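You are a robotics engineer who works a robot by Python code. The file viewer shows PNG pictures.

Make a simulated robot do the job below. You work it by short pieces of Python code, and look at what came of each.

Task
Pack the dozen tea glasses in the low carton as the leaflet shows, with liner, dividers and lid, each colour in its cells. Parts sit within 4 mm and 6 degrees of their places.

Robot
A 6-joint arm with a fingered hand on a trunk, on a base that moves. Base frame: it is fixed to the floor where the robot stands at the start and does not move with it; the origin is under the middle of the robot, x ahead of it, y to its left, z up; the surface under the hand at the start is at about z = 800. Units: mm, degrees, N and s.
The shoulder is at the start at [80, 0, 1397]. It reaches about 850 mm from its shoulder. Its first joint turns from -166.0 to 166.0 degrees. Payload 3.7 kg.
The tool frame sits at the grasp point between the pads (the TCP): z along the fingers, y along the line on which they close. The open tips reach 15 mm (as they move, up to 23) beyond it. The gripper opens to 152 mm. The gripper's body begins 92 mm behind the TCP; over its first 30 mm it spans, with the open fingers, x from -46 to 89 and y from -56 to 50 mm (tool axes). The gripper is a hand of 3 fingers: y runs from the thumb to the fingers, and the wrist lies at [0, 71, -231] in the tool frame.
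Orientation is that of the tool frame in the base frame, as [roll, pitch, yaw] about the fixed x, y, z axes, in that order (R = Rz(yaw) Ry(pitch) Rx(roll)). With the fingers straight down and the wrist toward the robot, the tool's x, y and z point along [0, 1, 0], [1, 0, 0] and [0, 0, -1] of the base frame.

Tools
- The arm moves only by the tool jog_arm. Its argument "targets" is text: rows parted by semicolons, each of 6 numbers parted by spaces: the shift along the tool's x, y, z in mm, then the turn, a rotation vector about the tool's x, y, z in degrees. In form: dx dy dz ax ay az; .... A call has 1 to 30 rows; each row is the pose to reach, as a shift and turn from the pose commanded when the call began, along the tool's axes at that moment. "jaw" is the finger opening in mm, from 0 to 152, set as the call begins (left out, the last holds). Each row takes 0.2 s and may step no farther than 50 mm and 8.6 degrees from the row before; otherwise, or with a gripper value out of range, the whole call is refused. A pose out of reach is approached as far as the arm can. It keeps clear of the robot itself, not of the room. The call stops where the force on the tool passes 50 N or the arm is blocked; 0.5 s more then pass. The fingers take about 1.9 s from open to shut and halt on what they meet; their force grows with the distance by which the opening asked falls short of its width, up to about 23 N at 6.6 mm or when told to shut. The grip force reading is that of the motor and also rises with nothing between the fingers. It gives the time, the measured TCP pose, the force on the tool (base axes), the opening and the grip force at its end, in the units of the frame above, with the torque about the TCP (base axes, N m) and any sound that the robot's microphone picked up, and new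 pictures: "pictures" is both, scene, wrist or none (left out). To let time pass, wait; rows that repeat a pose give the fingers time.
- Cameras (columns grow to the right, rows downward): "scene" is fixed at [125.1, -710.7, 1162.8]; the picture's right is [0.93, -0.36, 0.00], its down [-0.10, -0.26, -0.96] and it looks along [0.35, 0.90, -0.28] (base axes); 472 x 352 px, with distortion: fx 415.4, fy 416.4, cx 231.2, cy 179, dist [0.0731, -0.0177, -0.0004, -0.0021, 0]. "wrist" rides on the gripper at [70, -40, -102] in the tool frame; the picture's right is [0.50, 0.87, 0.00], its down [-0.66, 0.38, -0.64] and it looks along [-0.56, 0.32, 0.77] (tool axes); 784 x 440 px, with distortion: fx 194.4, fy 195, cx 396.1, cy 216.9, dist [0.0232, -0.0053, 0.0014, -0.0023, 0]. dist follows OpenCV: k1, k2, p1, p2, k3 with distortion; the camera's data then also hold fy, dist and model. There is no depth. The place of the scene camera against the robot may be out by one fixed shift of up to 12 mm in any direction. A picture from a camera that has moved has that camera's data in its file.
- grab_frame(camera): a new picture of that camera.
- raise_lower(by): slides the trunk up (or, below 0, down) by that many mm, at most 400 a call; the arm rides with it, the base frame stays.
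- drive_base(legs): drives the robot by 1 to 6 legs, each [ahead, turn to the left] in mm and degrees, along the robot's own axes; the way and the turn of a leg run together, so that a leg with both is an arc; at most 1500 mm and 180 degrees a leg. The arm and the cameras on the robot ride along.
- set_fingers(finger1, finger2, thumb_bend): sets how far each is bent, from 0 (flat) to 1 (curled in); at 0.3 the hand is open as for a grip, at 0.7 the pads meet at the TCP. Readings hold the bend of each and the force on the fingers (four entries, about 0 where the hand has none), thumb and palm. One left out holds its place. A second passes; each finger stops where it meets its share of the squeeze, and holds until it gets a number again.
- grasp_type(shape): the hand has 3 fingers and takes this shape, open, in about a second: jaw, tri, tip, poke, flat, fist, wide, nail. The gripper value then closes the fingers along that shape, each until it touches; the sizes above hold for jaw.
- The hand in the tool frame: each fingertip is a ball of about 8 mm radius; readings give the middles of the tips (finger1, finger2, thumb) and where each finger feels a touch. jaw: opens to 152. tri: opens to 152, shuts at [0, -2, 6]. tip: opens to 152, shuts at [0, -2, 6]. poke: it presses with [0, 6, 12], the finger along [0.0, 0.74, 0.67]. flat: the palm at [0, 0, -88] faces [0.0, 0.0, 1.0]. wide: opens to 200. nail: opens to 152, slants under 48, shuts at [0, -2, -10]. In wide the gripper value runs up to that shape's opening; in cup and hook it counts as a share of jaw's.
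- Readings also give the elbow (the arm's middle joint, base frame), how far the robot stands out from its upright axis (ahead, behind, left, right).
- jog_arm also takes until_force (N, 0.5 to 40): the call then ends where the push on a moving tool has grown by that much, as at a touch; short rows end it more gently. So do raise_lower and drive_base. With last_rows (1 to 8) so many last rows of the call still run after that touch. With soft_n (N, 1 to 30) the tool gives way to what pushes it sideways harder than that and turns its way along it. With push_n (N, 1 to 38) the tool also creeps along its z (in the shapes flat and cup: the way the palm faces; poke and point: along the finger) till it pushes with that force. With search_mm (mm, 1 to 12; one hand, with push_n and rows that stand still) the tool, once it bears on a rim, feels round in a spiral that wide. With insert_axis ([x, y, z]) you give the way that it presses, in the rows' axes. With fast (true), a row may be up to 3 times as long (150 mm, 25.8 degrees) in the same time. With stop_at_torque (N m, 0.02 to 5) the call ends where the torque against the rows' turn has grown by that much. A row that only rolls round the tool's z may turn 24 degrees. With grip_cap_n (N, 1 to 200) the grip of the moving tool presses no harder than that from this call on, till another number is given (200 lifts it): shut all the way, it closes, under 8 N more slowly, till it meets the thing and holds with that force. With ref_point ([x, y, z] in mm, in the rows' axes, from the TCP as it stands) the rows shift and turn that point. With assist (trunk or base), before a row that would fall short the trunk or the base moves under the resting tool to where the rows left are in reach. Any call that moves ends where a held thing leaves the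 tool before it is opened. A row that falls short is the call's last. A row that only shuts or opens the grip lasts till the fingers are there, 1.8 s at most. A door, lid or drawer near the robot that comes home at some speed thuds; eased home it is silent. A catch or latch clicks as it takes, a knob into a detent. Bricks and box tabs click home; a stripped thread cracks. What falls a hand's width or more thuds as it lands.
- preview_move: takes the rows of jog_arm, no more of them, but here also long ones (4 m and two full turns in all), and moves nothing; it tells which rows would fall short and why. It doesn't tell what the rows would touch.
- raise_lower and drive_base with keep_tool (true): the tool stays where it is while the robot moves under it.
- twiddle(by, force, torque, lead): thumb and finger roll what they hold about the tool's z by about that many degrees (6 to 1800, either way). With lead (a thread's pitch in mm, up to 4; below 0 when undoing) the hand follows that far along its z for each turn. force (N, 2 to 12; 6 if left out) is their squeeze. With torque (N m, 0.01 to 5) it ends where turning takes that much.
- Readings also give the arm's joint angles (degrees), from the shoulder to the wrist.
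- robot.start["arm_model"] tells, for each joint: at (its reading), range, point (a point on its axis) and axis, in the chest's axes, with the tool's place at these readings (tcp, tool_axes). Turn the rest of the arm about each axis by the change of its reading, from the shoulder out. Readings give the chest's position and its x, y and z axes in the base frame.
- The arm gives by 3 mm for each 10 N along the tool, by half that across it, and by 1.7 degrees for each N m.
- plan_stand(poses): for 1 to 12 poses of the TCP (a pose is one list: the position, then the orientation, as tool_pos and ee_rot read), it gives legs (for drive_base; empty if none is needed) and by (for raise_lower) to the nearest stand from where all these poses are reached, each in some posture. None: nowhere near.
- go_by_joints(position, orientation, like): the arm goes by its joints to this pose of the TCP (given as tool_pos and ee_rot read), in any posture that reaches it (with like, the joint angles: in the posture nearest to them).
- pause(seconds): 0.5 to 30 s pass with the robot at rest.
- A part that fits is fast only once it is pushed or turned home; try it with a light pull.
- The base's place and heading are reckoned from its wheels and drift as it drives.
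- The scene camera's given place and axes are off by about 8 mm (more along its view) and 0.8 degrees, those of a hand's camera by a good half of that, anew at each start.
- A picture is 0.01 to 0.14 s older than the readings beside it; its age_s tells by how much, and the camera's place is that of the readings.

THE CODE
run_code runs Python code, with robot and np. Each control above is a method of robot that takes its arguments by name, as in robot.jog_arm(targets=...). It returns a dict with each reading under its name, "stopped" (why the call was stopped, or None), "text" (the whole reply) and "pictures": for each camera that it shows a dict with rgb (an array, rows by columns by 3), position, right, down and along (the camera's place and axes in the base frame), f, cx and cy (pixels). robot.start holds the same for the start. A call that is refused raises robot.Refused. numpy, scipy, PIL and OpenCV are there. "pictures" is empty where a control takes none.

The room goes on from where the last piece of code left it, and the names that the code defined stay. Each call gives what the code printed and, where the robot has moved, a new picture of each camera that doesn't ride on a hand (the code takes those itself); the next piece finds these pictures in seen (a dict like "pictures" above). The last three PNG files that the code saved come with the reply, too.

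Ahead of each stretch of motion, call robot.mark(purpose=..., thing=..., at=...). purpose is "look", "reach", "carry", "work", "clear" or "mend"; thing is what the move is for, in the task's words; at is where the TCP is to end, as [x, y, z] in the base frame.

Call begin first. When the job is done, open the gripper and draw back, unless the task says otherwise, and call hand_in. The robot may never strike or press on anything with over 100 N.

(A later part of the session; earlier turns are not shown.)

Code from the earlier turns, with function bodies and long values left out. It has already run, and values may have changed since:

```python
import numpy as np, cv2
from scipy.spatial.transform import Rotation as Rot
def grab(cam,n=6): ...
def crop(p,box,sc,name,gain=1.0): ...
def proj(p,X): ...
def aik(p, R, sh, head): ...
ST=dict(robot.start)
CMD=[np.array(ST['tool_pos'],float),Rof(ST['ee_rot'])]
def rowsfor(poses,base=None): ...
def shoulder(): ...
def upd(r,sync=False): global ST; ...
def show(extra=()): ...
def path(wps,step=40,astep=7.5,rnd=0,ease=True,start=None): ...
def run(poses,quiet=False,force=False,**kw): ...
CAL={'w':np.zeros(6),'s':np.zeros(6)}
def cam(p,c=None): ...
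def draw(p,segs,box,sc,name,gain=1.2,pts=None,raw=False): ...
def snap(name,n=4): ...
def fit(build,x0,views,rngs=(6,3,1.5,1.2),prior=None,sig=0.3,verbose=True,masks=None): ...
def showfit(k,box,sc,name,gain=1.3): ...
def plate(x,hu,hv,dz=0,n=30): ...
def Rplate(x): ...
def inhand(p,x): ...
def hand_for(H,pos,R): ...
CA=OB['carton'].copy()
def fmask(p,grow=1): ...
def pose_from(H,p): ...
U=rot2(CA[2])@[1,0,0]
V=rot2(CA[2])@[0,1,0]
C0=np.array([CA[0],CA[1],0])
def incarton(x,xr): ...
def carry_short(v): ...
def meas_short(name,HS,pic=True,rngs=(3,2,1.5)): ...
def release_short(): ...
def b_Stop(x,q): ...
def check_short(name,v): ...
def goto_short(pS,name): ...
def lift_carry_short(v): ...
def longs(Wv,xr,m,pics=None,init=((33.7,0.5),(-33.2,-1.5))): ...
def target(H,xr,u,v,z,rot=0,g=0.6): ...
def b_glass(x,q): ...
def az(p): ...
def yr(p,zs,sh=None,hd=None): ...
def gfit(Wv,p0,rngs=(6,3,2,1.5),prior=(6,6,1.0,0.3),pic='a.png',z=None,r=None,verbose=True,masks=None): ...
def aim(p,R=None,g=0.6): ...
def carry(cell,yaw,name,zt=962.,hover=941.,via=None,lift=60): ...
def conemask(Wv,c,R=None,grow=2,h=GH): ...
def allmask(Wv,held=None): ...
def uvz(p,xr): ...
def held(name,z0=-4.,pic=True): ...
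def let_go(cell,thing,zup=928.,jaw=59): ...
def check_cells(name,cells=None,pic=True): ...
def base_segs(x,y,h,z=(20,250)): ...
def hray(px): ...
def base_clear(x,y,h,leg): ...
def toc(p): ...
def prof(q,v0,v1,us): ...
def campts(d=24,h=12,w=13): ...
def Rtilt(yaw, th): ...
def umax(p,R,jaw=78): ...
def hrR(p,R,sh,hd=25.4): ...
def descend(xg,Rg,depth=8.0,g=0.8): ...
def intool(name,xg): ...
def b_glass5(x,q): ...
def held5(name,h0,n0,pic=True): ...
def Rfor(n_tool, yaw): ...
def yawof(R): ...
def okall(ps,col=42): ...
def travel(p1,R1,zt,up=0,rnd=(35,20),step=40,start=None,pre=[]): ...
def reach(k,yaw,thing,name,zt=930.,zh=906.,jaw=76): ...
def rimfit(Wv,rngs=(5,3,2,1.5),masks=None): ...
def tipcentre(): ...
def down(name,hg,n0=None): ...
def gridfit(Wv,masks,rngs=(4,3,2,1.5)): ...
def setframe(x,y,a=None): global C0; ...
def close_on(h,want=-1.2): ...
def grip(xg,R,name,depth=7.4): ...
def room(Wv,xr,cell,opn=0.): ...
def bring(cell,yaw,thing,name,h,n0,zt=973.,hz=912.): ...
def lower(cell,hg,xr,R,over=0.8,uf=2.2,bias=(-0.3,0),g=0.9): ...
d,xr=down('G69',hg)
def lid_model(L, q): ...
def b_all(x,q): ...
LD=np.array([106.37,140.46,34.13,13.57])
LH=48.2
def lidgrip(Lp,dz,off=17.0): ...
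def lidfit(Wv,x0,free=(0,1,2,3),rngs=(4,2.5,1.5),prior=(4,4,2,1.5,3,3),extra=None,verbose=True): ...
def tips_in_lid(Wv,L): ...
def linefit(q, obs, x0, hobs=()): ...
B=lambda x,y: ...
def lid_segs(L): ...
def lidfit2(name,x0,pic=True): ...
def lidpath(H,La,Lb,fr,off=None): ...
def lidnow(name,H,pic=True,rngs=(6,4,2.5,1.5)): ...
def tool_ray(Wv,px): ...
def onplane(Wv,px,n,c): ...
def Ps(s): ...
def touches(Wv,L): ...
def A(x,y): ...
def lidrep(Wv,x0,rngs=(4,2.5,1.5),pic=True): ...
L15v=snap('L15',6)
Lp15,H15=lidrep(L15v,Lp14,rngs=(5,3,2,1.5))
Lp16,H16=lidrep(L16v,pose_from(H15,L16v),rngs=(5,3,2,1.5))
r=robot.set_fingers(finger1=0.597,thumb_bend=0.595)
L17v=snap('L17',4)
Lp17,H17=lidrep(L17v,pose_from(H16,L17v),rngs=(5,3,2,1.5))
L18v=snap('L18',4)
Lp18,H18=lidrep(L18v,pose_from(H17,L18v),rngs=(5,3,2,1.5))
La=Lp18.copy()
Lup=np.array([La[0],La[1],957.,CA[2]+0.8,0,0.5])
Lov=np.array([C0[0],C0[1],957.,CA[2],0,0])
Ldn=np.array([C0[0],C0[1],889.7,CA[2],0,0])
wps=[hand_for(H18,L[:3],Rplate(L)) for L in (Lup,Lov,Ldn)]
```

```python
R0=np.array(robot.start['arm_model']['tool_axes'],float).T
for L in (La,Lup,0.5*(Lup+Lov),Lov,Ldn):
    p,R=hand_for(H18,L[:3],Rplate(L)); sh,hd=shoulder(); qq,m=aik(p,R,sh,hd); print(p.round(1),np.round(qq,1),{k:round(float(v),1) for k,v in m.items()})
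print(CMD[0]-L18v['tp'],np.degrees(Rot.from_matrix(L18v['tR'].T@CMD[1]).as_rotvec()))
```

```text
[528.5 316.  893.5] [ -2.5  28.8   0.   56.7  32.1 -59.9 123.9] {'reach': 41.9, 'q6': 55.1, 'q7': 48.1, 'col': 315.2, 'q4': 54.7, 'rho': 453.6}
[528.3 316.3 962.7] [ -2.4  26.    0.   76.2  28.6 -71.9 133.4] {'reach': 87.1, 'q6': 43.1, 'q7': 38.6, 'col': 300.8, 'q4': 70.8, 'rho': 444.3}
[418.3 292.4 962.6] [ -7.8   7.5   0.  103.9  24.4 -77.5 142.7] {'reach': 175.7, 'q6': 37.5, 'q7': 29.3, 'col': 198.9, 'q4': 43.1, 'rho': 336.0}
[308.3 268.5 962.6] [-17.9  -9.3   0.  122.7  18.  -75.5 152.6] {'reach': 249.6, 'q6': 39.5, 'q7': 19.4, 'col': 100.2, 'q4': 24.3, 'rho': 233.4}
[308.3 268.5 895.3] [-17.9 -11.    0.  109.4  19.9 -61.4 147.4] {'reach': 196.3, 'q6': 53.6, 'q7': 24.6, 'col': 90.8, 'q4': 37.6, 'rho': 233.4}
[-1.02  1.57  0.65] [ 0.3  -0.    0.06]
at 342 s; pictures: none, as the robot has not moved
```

```python
Lup=np.array([La[0]-3,La[1]-1,957.,CA[2]+0.6,0,0.3])
ps=lidpath(H18,La,Lup,[0.04,0.13,0.27,0.44,0.62,0.78,0.91,0.98,1.0])
print(okall(ps))
pov,_=hand_for(H18,Lov[:3],Rplate(Lov))
robot.mark(purpose='carry',thing='lid',at=[round(float(x),1) for x in hand_for(H18,Ldn[:3],Rplate(Ldn))[0]])
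r=run(ps)
L19v=snap('L19',6)
Lp19,H19=lidrep(L19v,pose_from(H18,L19v),rngs=(6,4,2.5,1.5))
```

```text
(True, {'reach': 45.0, 'q6': 43.2, 'q7': 37.9, 'col': 295.9, 'q4': 56.3, 'rho': 439.1})
t 343.9 pos [524.7, 317.3, 963.6] rot [-178.2, -1.1, -17.7] F [-0.6, 0.0, -0.3] T [0.02, -0.01, -0.01] w 37.8 gf 4.7 stop None
   bend [0.58, 0.79, 0.6] ff [4.9, 0.0, 0.1, 0.0, 4.8, 0.0] tips [[27.1, 16.1, 6.4], [6.0, -3.7, -6.4], [0.0, -30.0, 6.9]] chest [36.7, 1.9, 1461.7]
   > touch: [[23.8, 9.7, 6.6], -, [2.1, -23.7, 7.0]]
   > joints allow a turn about the tool's z of: [30.0, -90.0]
fit [531.4  325.68 958.12  12.96  -1.93  -1.31] sd [0.27 0.33 0.04 0.06 0.1  0.04] n 61 rms 0.69
[[  6.9 -34.2  -2.2]
 [ -1.3  -7.1  11.9]
 [  7.1  19.3   0. ]] [-8.3 -6.8  5.4]
in carton [214.64   9.   958.12   0.67  -1.93  -1.31]
skirt bottom z 902.9 917.0
touch [array([  7.3, -27. ,  -2. ]), None, array([ 5.7, 12.8, -0.4])]
hole 1 [-13.7 -39.2   7.6] r 39.2 lat -13.7
hole -1 [21.1 19.5  4.1] r 28.0 lat -6.3
lid normal in tool [-0.02 -0.05 -1.  ]
at 344 s; pictures: scene, a.png
```

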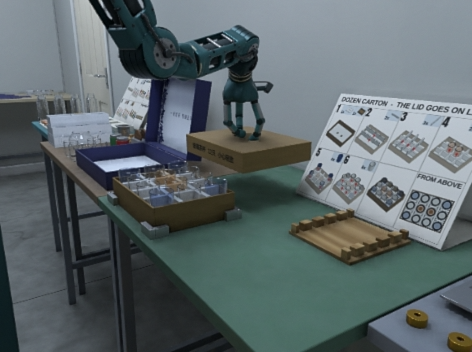

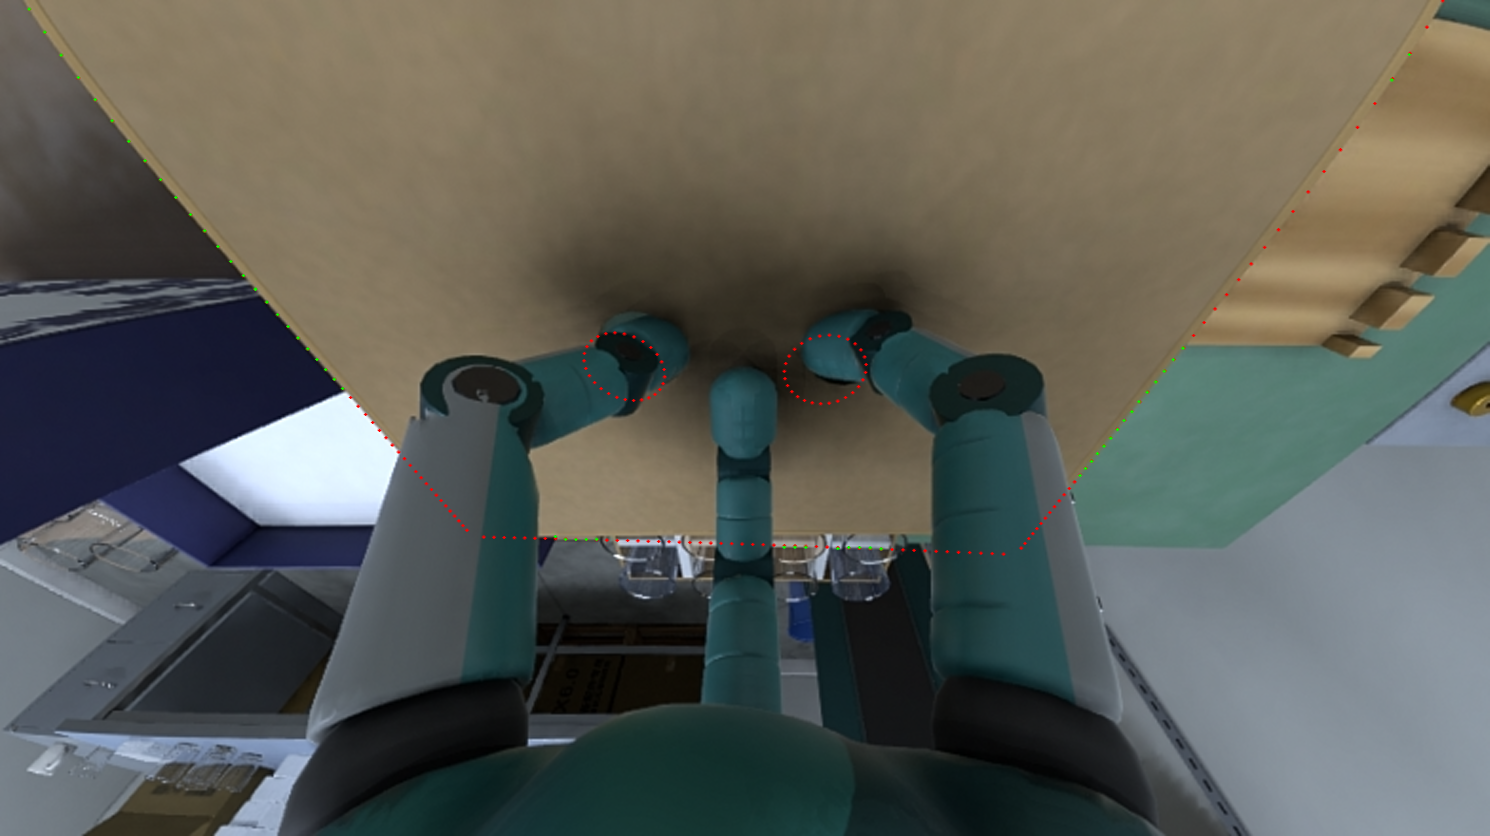

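```python
crop(L19v,(270,255,510,300),6,'b.png',1.3)
q=cam(L19v)
def lidfit2(Wv,x0,rngs=(2.5,2,1.5),H=None,verbose=True):
    # parameters: pose; strong prior keeps the lid's centre where the pinch holds it
    return lidfit(Wv,x0,free=range(6),rngs=rngs,prior=(0.4,0.4,1.0,1.0,3,3),verbose=verbose)
xi=pose_from(H18,L19v); print(xi)
for tv in (0,-1,-2):
    x=xi.copy(); x[5]+=tv
    L=lidfit2(L19v,x); print(*tips_in_lid(L19v,L))
showfit(0,(0,0,784,440),1.9,'a.png')
```

```text
[539.96 320.15 957.96  12.87   0.26   0.27]
fit [540.95 320.57 957.93  11.75   0.29  -0.37] sd [0.28 0.33 0.04 0.07 0.11 0.05] n 56 rms 1.31
[[ -0.7 -27.1  -0.6]
 [ -9.7   0.3  12.4]
 [ -1.6  26.4  -0.4]] [-16.5   0.1   5.8]
fit [540.15 320.18 957.97  12.97   0.36  -1.33] sd [0.19 0.24 0.04 0.06 0.08 0.04] n 70 rms 0.71
[[ -0.4 -26.9  -0.6]
 [ -8.6   0.8  12.5]
 [ -0.2  26.6  -0.5]] [-15.6   0.7   6. ]
fit [540.16 320.09 957.97  12.98   0.39  -1.32] sd [0.19 0.24 0.04 0.06 0.08 0.04] n 71 rms 0.77
[[ -0.4 -26.8  -0.6]
 [ -8.6   0.8  12.5]
 [ -0.2  26.7  -0.5]] [-15.6   0.8   6. ]
at 344 s; pictures: b.png, a.png
```

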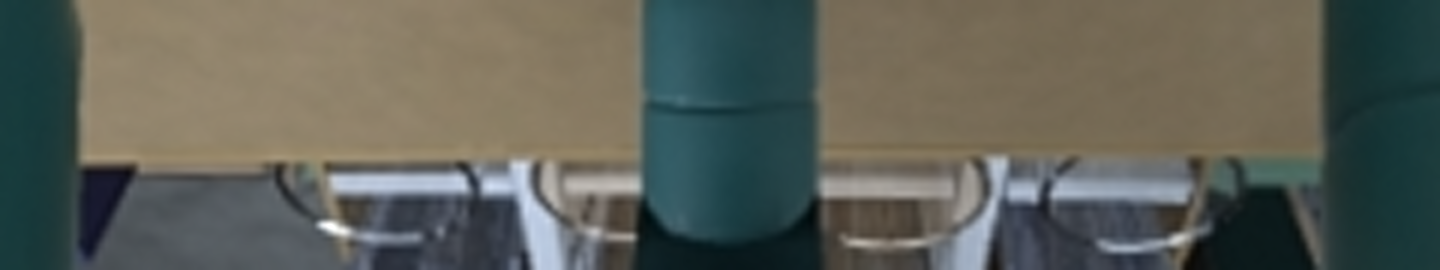

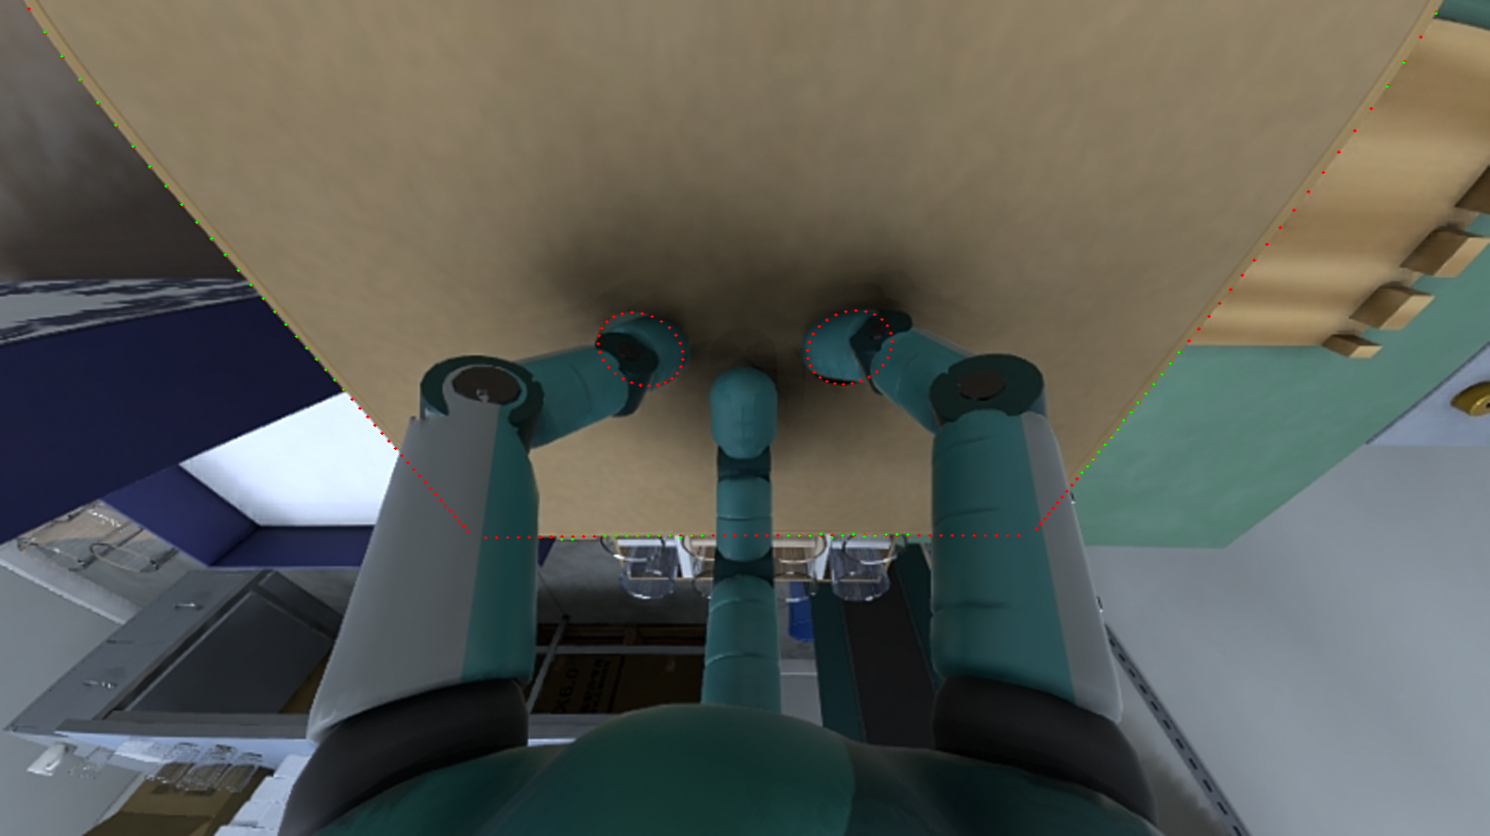

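```python
Lp19=L.copy(); H19=inhand(L19v,Lp19)
Lov=np.array([C0[0],C0[1],953.,CA[2],0,0])
N=14; tt=np.arange(1,N+1)/N; fr=tt**3*(10-15*tt+6*tt**2)*0.5+0.5*(0.5-0.5*np.cos(np.pi*tt))
ps=lidpath(H19,Lp19,Lov,fr)
# the arm lags its command by about 1 mm; do not carry the old offset over in full
dp=CMD[0]-L19v['tp']; print('dp',dp)
ps=[(p-0.6*dp*f,R) for (p,R),f in zip(ps,fr)]
print(okall(ps), np.round(np.diff([0]+list(fr))*222,1))
r=run(ps)
L20v=snap('L20',8)
xi=pose_from(H19,L20v); print(xi)
Lp20=lidfit2(L20v,xi,rngs=(4,2.5,2,1.5)); print(*tips_in_lid(L20v,Lp20)); print(incarton(Lp20,[C0[0],C0[1],CA[2],864.]))
showfit(0,(0,0,784,440),1.9,'a.png')
S20=grab('scene',10); draw(S20,lid_segs(Lp20),(90,110,270,250),7,'b.png')
```

```text
dp [-0.49 -0.42 -0.3 ]
(True, {'reach': 92.9, 'q6': 37.1, 'q7': 19.2, 'col': 104.3, 'q4': 25.5, 'rho': 238.4}) [ 1.8  6.3 11.7 17.1 21.8 25.2 27.  27.  25.2 21.8 17.1 11.7  6.3  1.8]
t 347.0 pos [307.1, 270.2, 958.6] rot [-179.0, -0.3, -18.1] F [-0.4, -0.5, -1.2] T [0.0, 0.01, -0.01] w 37.8 gf 4.3 stop None
   bend [0.58, 0.79, 0.6] ff [4.7, 0.0, 0.0, 0.1, 4.7, 0.1] tips [[27.1, 16.1, 6.4], [6.0, -3.7, -6.4], [0.0, -30.0, 6.9]] chest [36.6, 1.9, 1461.7]
   > touch: [[24.0, 10.3, 5.7], -, [2.9, -23.8, 7.0]]
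   > joints allow a turn about the tool's z of: [10.0, -60.0]
[322.48 272.82 952.67  12.57   0.11  -0.23]
fit [322.94 272.04 952.3   12.25   0.29   0.52] sd [0.18 0.2  0.03 0.05 0.07 0.04] n 92 rms 0.82
[[ -0.5 -25.9  -0.1]
 [ -9.    1.7  12.7]
 [ -0.6  27.5  -0.2]] [-15.9   1.6   6.1]
[ -0.46   0.96 952.3   -0.04   0.29   0.52]
at 347 s; pictures: scene, a.png, b.png
```

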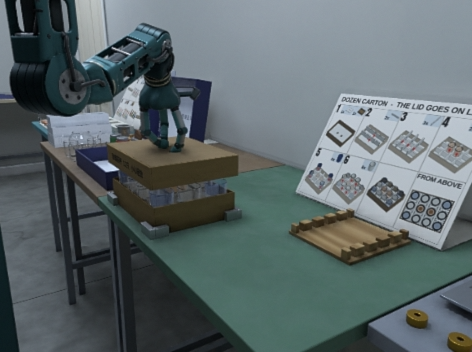

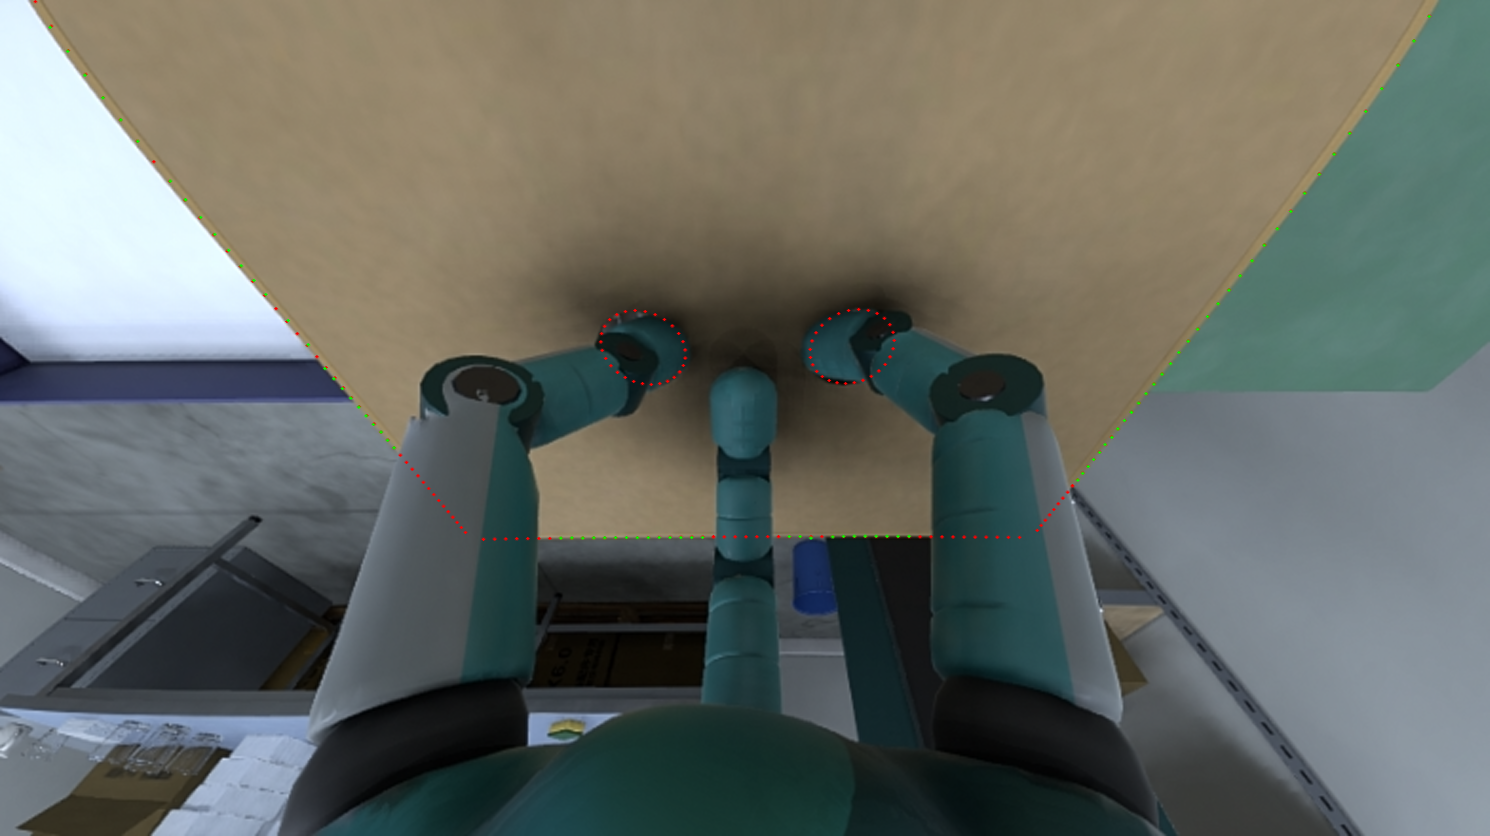

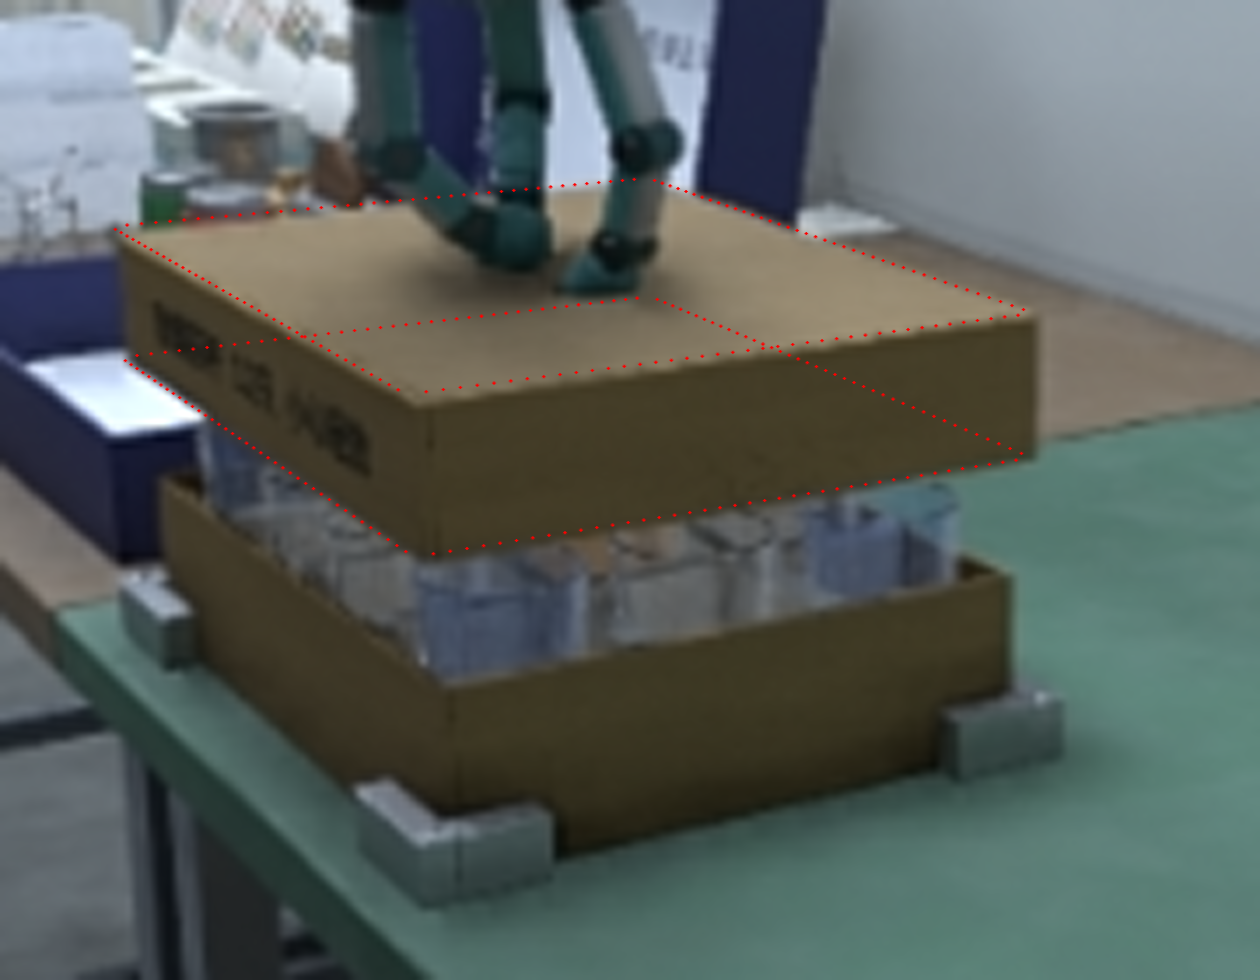

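```python
def lid_model2(L,q):
    X,T,s=plate(L[:6],LD[0],LD[1],n=80)
    return [(X,T,dict(chan=[1,0,-1.0],pol=-1,thr=3),None)]
def lidfit3(Wv,x0,rngs=(3,2,1.5),prior=(0.6,0.6,1.0,1.0,3,3),verbose=True):
    return fit(lid_model2,np.array(x0,float),[Wv],rngs=rngs,prior=np.array(prior),masks=[fmask(Wv)],verbose=verbose)
for nm,Vw,x in (('L15',L15v,Lp15),('L18',L18v,Lp18),('L20',L20v,xi)):
    L=lidfit3(Vw,x); print(nm,*tips_in_lid(Vw,L)); print(incarton(L,[C0[0],C0[1],CA[2],864.]))
Lp20=L.copy(); H20=inhand(L20v,Lp20)
showfit(0,(0,0,784,440),1.9,'a.png')
Lc=np.array([C0[0],C0[1],864.,CA[2],0,0])
def vert(L,hu,hv,h):
    R=Rplate(L); out=[]
    for su,sv in ((-1,1),(-1,-1),(1,-1)):
        out.append(np.array([L[:3]+R@np.array([su*hu,sv*hv,-d]) for d in np.linspace(0,h,12)]))
    return out
draw(S20,lid_segs(Lp20)+vert(Lp20,LD[0],LD[1],LH)+[plate(Lc,100.8,135.0,n=40)[0]]+vert(Lc,100.8,135.0,63),(100,130,250,245),9,'b.png',gain=1.5)
```

```text
fit [543.91 321.08 849.05  14.08  -0.04  -0.08] sd [0.13 0.16 0.02 0.03 0.05 0.02] n 153 rms 0.25
L15 [[  0.5 -26.6  -1.7]
 [ -8.4   1.5  11.5]
 [ -0.5  27.   -2.1]] [-15.4   1.3   5.1]
[225.88   1.84 849.05   1.79  -0.04  -0.08]
fit [543.59 318.83 887.34  14.6   -0.88   2.28] sd [0.12 0.15 0.02 0.03 0.05 0.02] n 154 rms 0.25
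L18 [[ -0.1 -26.6  -0.6]
 [ -8.7   1.   12.2]
 [ -0.1  26.9  -0.5]] [-15.6   1.    5.6]
[225.09  -0.29 887.34   2.31  -0.88   2.28]
fit [322.   272.74 952.53  12.55   0.09   0.27] sd [0.13 0.15 0.02 0.03 0.05 0.03] n 155 rms 0.32
L20 [[  0.1 -26.8  -0.4]
 [ -8.2   0.8  12.5]
 [  0.3  26.7  -0.3]] [-15.1   0.8   6. ]
[ -1.23   1.84 952.53   0.26   0.09   0.27]
at 347 s; pictures: a.png, b.png
```

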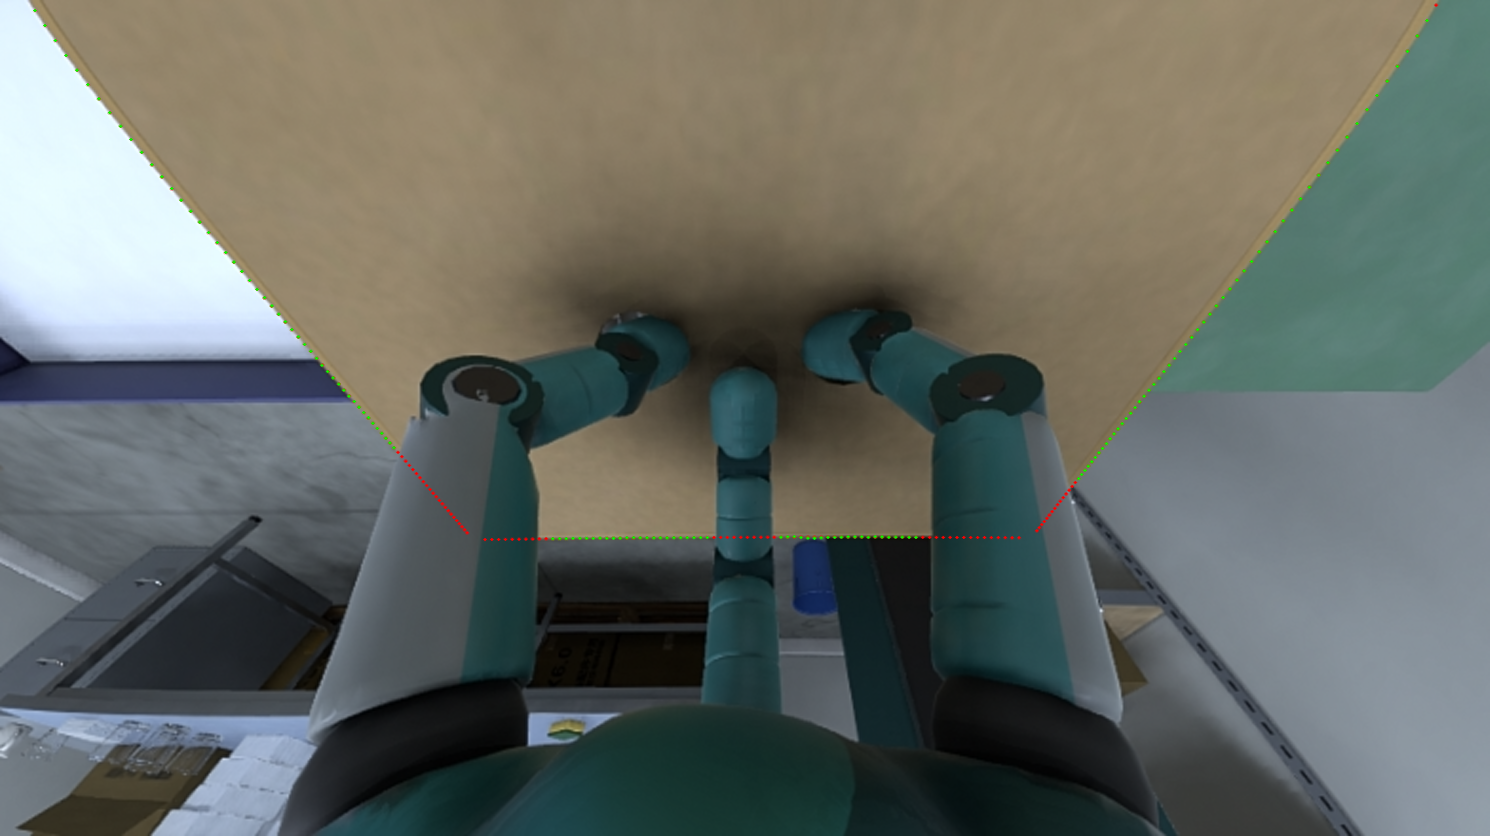

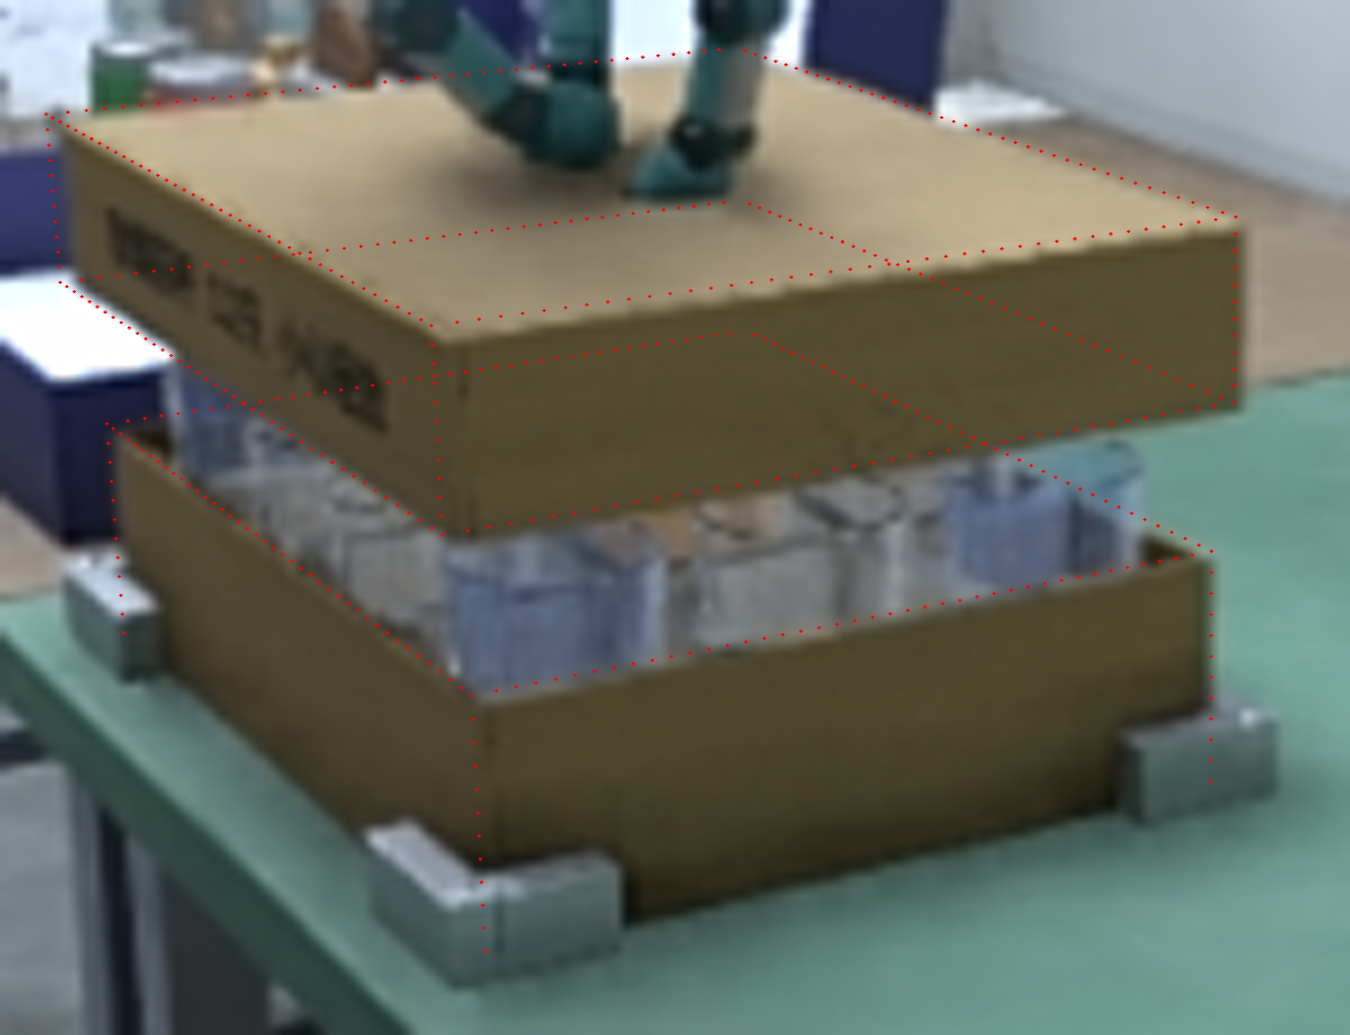

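```python
from scipy.ndimage import map_coordinates
def vedge(S,L,su,sv,hu,hv,d0,d1,chan,kind,sgn=1,off=(0,0)):
    q=cam(S); R=Rplate(L); P=np.array([L[:3]+R@np.array([su*hu+off[0],sv*hv+off[1],-d]) for d in np.linspace(d0,d1,25)]); uv=proj(q,P)+[0.8,0.9]
    im=S['img']@np.array(chan,float); xs=np.arange(-4,4.01,0.1)
    pr=np.array([map_coordinates(im,[np.full_like(xs,b),a+xs],order=3,mode='nearest') for a,b in uv]).mean(0)
    if kind=='edge':
        g=np.gradient(pr)*sgn; i=g.argmax(); w=np.clip(g-0.3*g[i],0,None)*(np.abs(xs-xs[i])<1.6); x=(w*xs).sum()/w.sum()
    else:
        sm=np.convolve(np.pad(pr,15,'edge'),np.ones(31)/31,'valid'); g=sm-pr; g[np.abs(xs)>2.5]=0; i=g.argmax(); w=np.clip(g-0.3*g[i],0,None)*(np.abs(xs-xs[i])<1.2); x=(w*xs).sum()/w.sum()
    dist=(P.mean(0)-q['position'])@np.array(q['along'])
    return round((x+0.8)*dist/q['f'],2)
def scene_off(S,L):
    lum=[.3,.59,.11]
    a=[vedge(S,L,-1,1,LD[0],LD[1],8,40,[1,0,-1],'edge',1),vedge(S,L,-1,-1,LD[0],LD[1],8,40,lum,'line',off=(3.5,0)),vedge(S,L,1,-1,LD[0],LD[1],6,36,lum,'edge',1)]
    return np.array(a)
def scene_carton(S,d0=6):
    lum=[.3,.59,.11]
    return np.array([vedge(S,Lc,-1,1,100.8,135,d0,30,[1,0,-1],'edge',1),vedge(S,Lc,-1,-1,100.8,135,d0,35,lum,'line',off=(3.5,0)),vedge(S,Lc,1,-1,100.8,135,d0,35,lum,'edge',1)])
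print('lid',scene_off(S20,Lp20),'carton',scene_carton(S20))
S20b=grab('scene',16); print('lid',scene_off(S20b,Lp20),'carton',scene_carton(S20b))
q=cam(S20); rr=np.array(q['right']); d=np.r_[C0,900]-q['position']; d/=np.linalg.norm(d); lat=np.cross(d,[0,0,1]); lat/=np.linalg.norm(lat)
print('lateral dir in carton',lat@U,lat@V,'CMD-read',CMD[0]-L20v['tp'],(CMD[0]-L20v['tp'])@U,(CMD[0]-L20v['tp'])@V, np.degrees(Rot.from_matrix(L20v['tR'].T@CMD[1]).as_rotvec()))
print(L20v['pos_raw']-L20v['position'], ST['joint angles'], ST['elbow'])
```

```text
lid [4.12 3.34 2.43] carton [1.31 1.03 0.05]
lid [4.12 3.35 2.42] carton [1.36 1.07 0.06]
Traceback (most recent call last):
  File "code196", line 21, in <module>
    q=cam(S20); rr=np.array(q['right']); d=np.r_[C0,900]-q['position']; d/=np.linalg.norm(d); lat=np.cross(d,[0,0,1]); lat/=np.linalg.norm(lat)
                                           ~~~~~~~~~~~~~^~~~~~~~~~~~~~
ValueError: operands could not be broadcast together with shapes (4,) (3,)
at 347 s; pictures: none, as the robot has not moved
```

```python
q=cam(S20); d=np.r_[C0[:2],900]-q['position']; d/=np.linalg.norm(d); lat=np.cross(d,[0,0,1]); lat/=np.linalg.norm(lat)
print('lateral dir in carton',lat@U,lat@V,'CMD-read',CMD[0]-L20v['tp'],(CMD[0]-L20v['tp'])@U,(CMD[0]-L20v['tp'])@V, np.degrees(Rot.from_matrix(L20v['tR'].T@CMD[1]).as_rotvec()))
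print('raw cam - retooled',L20v['pos_raw']-L20v['position'], ST['joint angles'], ST['elbow'],ST['chest position'],ST['chest axes'])
print(robot.preview_move(targets='0 0 0 0 0 0')['text'])
print('tips now',[np.round(L20v['tp']+L20v['tR']@t,1) for t in L20v['tips']],[np.round(CMD[0]+CMD[1]@t,1) for t in L20v['tips']])
print(CAL, CA, C0)
sh,hd=shoulder(); print(np.round(aik(L20v['tp'],L20v['tR'],sh,hd)[0],2), np.round(aik(CMD[0],CMD[1],sh,hd)[0],2))
```

```text
lateral dir in carton 0.9154815695557862 -0.40235990829563784 CMD-read [ 0.94 -1.7   0.26] 0.553630992903968 -1.8608806153058108 [-0.15 -0.03  0.31]
raw cam - retooled [ 2.04 -1.44  0.2 ] [-17.2, -8.7, 0.0, 121.6, 18.9, -76.2, 152.3] [96.5, 28.1, 1118.3] [36.6, 1.9, 1461.7] [[0.9027, 0.4303, 0.0], [-0.4303, 0.9027, 0.0], [0.0, 0.0, 1.0]]
every row is in reach
fingertips at the last pose, as now bent (base frame): [[330.0, 245.0, 952.0], [316.0, 270.0, 965.0], [319.0, 297.0, 951.0]]
tips now [array([327.9, 246.6, 952.1]), array([313.9, 271.8, 965.1]), array([316.5, 298.8, 952.2])] [array([328.7, 244.7, 952.4]), array([314.8, 270. , 965.3]), array([317.6, 297. , 952.4])]
{'w': array([-0.31, -0.2 , -0.32,  3.17,  0.5 ,  1.83]), 's': array([-0.18,  0.84,  0.29, -3.01,  1.85, 13.85])} [323.6  271.2   12.29  99.   133.2  864.  ] [323.6 271.2   0. ]
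[-17.68  -8.61   0.   121.35  18.74 -76.09 152.69] [-17.35  -8.6    0.   121.45  18.7  -76.34 152.74]
at 347 s; pictures: scene
```

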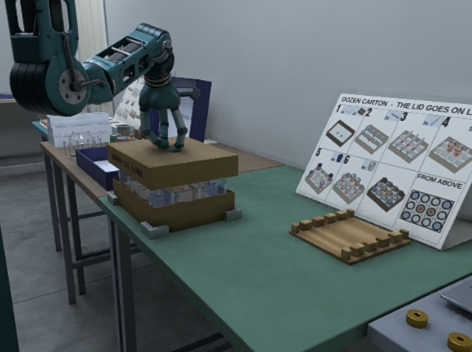

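```python
pA=CMD[0].copy(); RA=CMD[1].copy()
ps=[(pA+np.array([0,0,-d]),RA) for d in (3,8,13,18,23,28,32,35)]
r=run(ps,until_force=2.0)
L21v=snap('L21',8)
Lp21=lidfit3(L21v,pose_from(H20,L21v),rngs=(4,2.5,2,1.5)); H21=inhand(L21v,Lp21)
print(*tips_in_lid(L21v,Lp21)); print(incarton(Lp21,[C0[0],C0[1],CA[2],864.]))
dd=L21v['pos_raw']-L21v['position']; d2=CMD[0]+[1.2,0.1,-0.5]-L21v['tp']; print('raw',dd@U,dd@V,dd[2],'cmd',d2@U,d2@V,d2[2],np.degrees(Rot.from_matrix(L21v['tR'].T@CMD[1]).as_rotvec()))
showfit(0,(0,0,784,440),1.9,'a.png')
S21=grab('scene',12); print('lid',scene_off(S21,Lp21),'carton',scene_carton(S21,12))
crop(S21,(100,130,250,245),9,'b.png',gain=1.5)
```

```text
t 349.1 pos [309.4, 267.8, 922.5] rot [-179.0, -0.3, -18.1] F [0.1, -0.3, -1.2] T [-0.03, -0.01, 0.03] w 37.8 gf 4.6 stop None
   bend [0.58, 0.79, 0.6] ff [4.7, 0.1, 0.1, 0.0, 4.7, 0.1] tips [[27.1, 16.1, 6.4], [6.0, -3.7, -6.4], [0.0, -30.0, 6.9]] chest [36.6, 1.9, 1461.7]
   > touch: [[24.4, 10.0, 6.4], -, [3.2, -24.2, 6.7]]
   > joints allow a turn about the tool's z of: [10.0, -70.0]
fit [324.77 270.57 916.6   12.48   0.12   0.59] sd [0.13 0.15 0.02 0.03 0.05 0.03] n 154 rms 0.34
[[ -0.4 -26.9  -0.6]
 [ -8.8   0.7  12.3]
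 [ -0.3  26.5  -0.5]] [-15.7   0.6   5.7]
[  1.01  -0.87 916.6    0.19   0.12   0.59]
raw 0.4203384513614718 -0.13255117754830348 -0.1984386805338545 cmd 0.009120956186170256 0.81559259022297 0.8641565595399925 [-0.15 -0.03  0.31]
lid [ 2.07  2.   -0.15] carton [1.34 1.43 0.05]
at 349 s; pictures: scene, a.png, b.png
```

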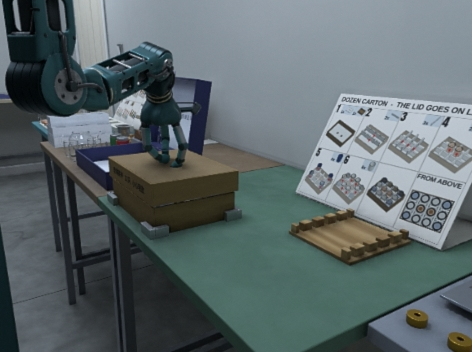

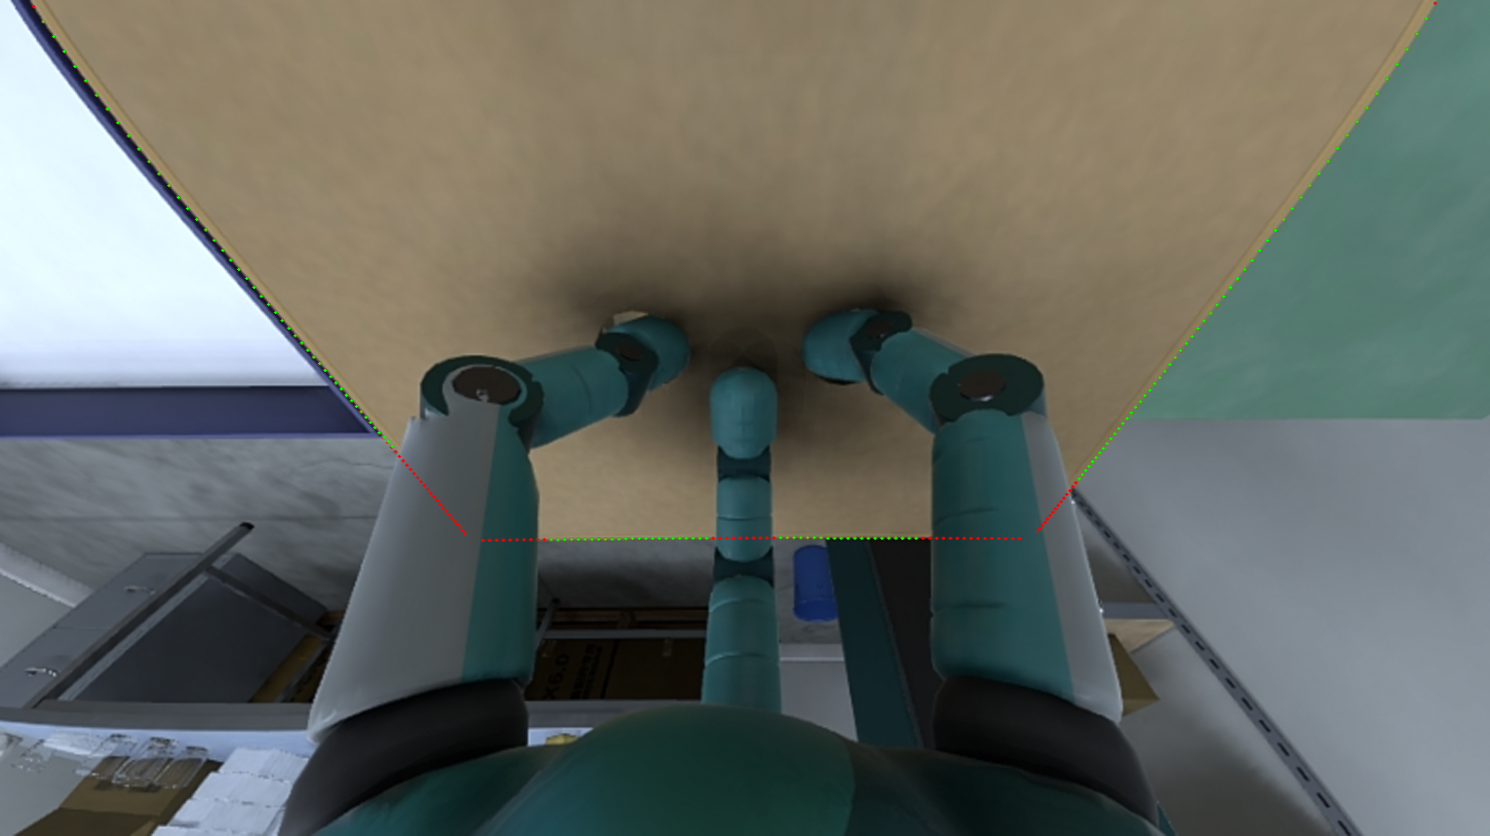

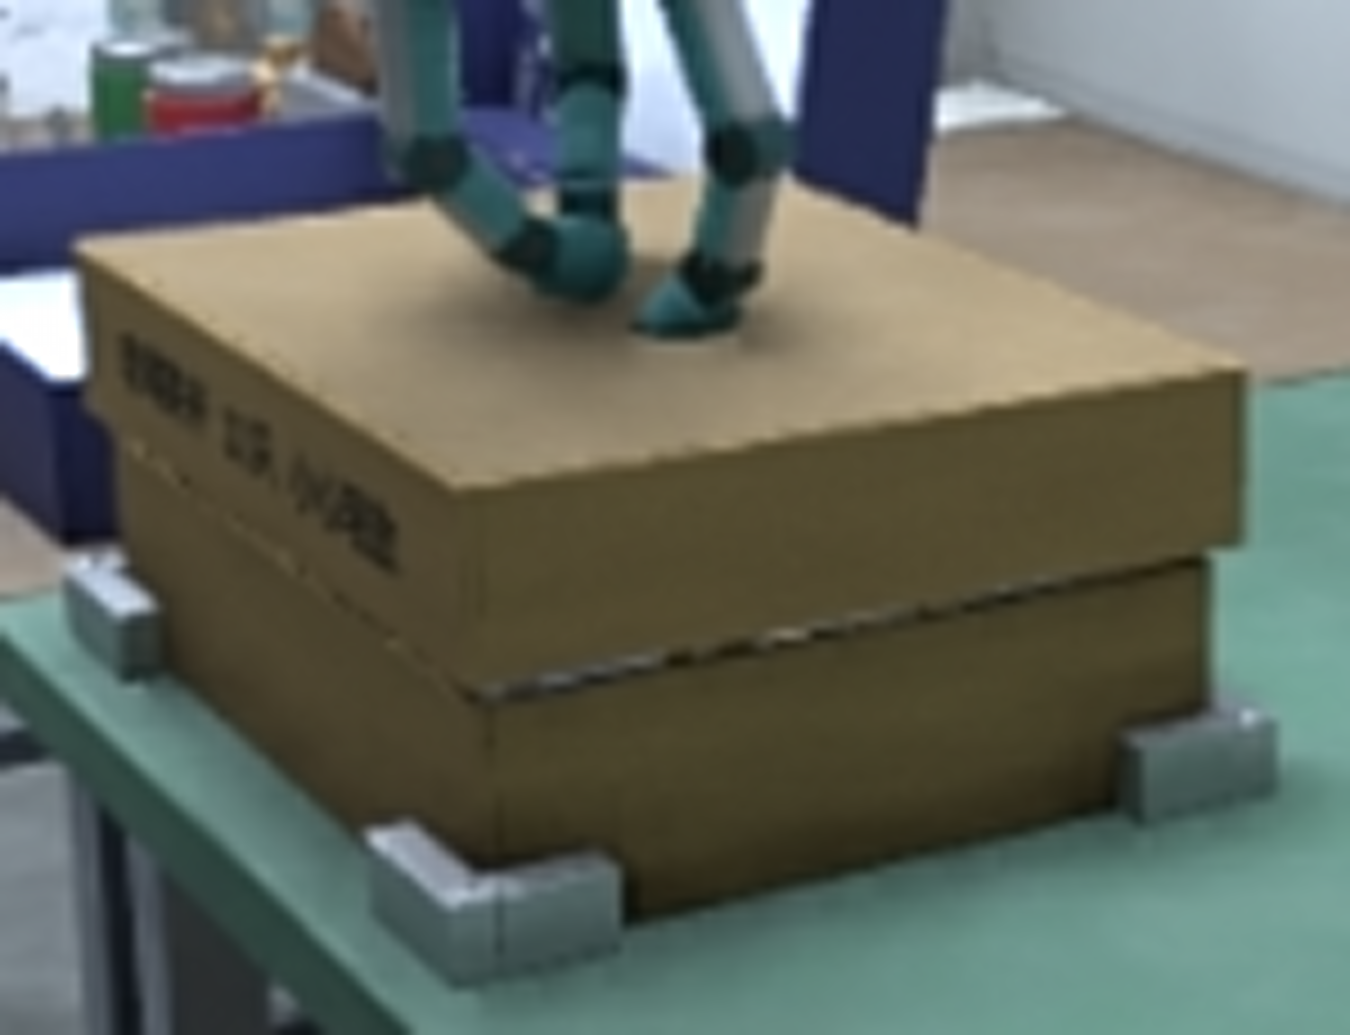

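```python
pA=CMD[0].copy(); RA=CMD[1].copy(); cor=-1.0*U+0.5*V
ps=[(pA+cor*min(1,d/2.5)+np.array([0,0,-d]),RA) for d in (1.5,3,5,7.5,11,15,19,23,26,28)]
r=run(ps,until_force=2.5)
L22v=snap('L22',8)
Lp22=lidfit3(L22v,pose_from(H21,L22v),rngs=(5,3,2,1.5),prior=(1,1,2,1.0,3,3)); H22=inhand(L22v,Lp22)
print(*tips_in_lid(L22v,Lp22)); print(incarton(Lp22,[C0[0],C0[1],CA[2],864.]))
dd=L22v['pos_raw']-L22v['position']; d2=CMD[0]+[1.2,0.1,-0.5]-L22v['tp']; print('raw',dd@U,dd@V,dd[2],'cmd',d2@U,d2@V,d2[2],np.degrees(Rot.from_matrix(L22v['tR'].T@CMD[1]).as_rotvec()))
showfit(0,(0,0,784,440),1.9,'a.png')
S22=grab('scene',12); print('lid',scene_off(S22,Lp22))
crop(S22,(100,130,250,245),9,'b.png',gain=1.5)
```

```text
t 351.4 pos [307.9, 268.3, 896.1] rot [-179.0, -0.3, -18.1] F [-0.2, -1.3, 0.9] T [-0.01, 0.03, 0.01] w 37.8 gf 5.4 stop None
   bend [0.58, 0.79, 0.6] ff [4.9, 0.1, 0.0, 0.1, 4.8, 0.0] tips [[27.1, 16.1, 6.4], [6.0, -3.7, -6.4], [0.0, -30.0, 6.9]] chest [36.6, 1.9, 1461.7]
   > touch: [[23.7, 10.4, 6.3], -, [3.3, -23.5, 7.4]]
   > joints allow a turn about the tool's z of: [10.0, -80.0]
fit [322.98 270.84 890.4   12.55   0.02  -0.04] sd [0.13 0.16 0.02 0.03 0.05 0.02] n 155 rms 0.25
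[[ -0.1 -26.8  -0.8]
 [ -8.3   0.8  12.2]
 [  0.1  26.7  -0.7]] [-15.3   0.8   5.7]
[ -0.68  -0.22 890.4    0.26   0.02  -0.04]
raw 1.2355862382594693 1.7370399665144685 -0.5984386805338318 cmd 0.3688787798019472 0.5087105287569846 -0.7358434404600303 [-0.15 -0.03  0.31]
lid [2.55 2.45 0.95]
at 351 s; pictures: scene, a.png, b.png
```

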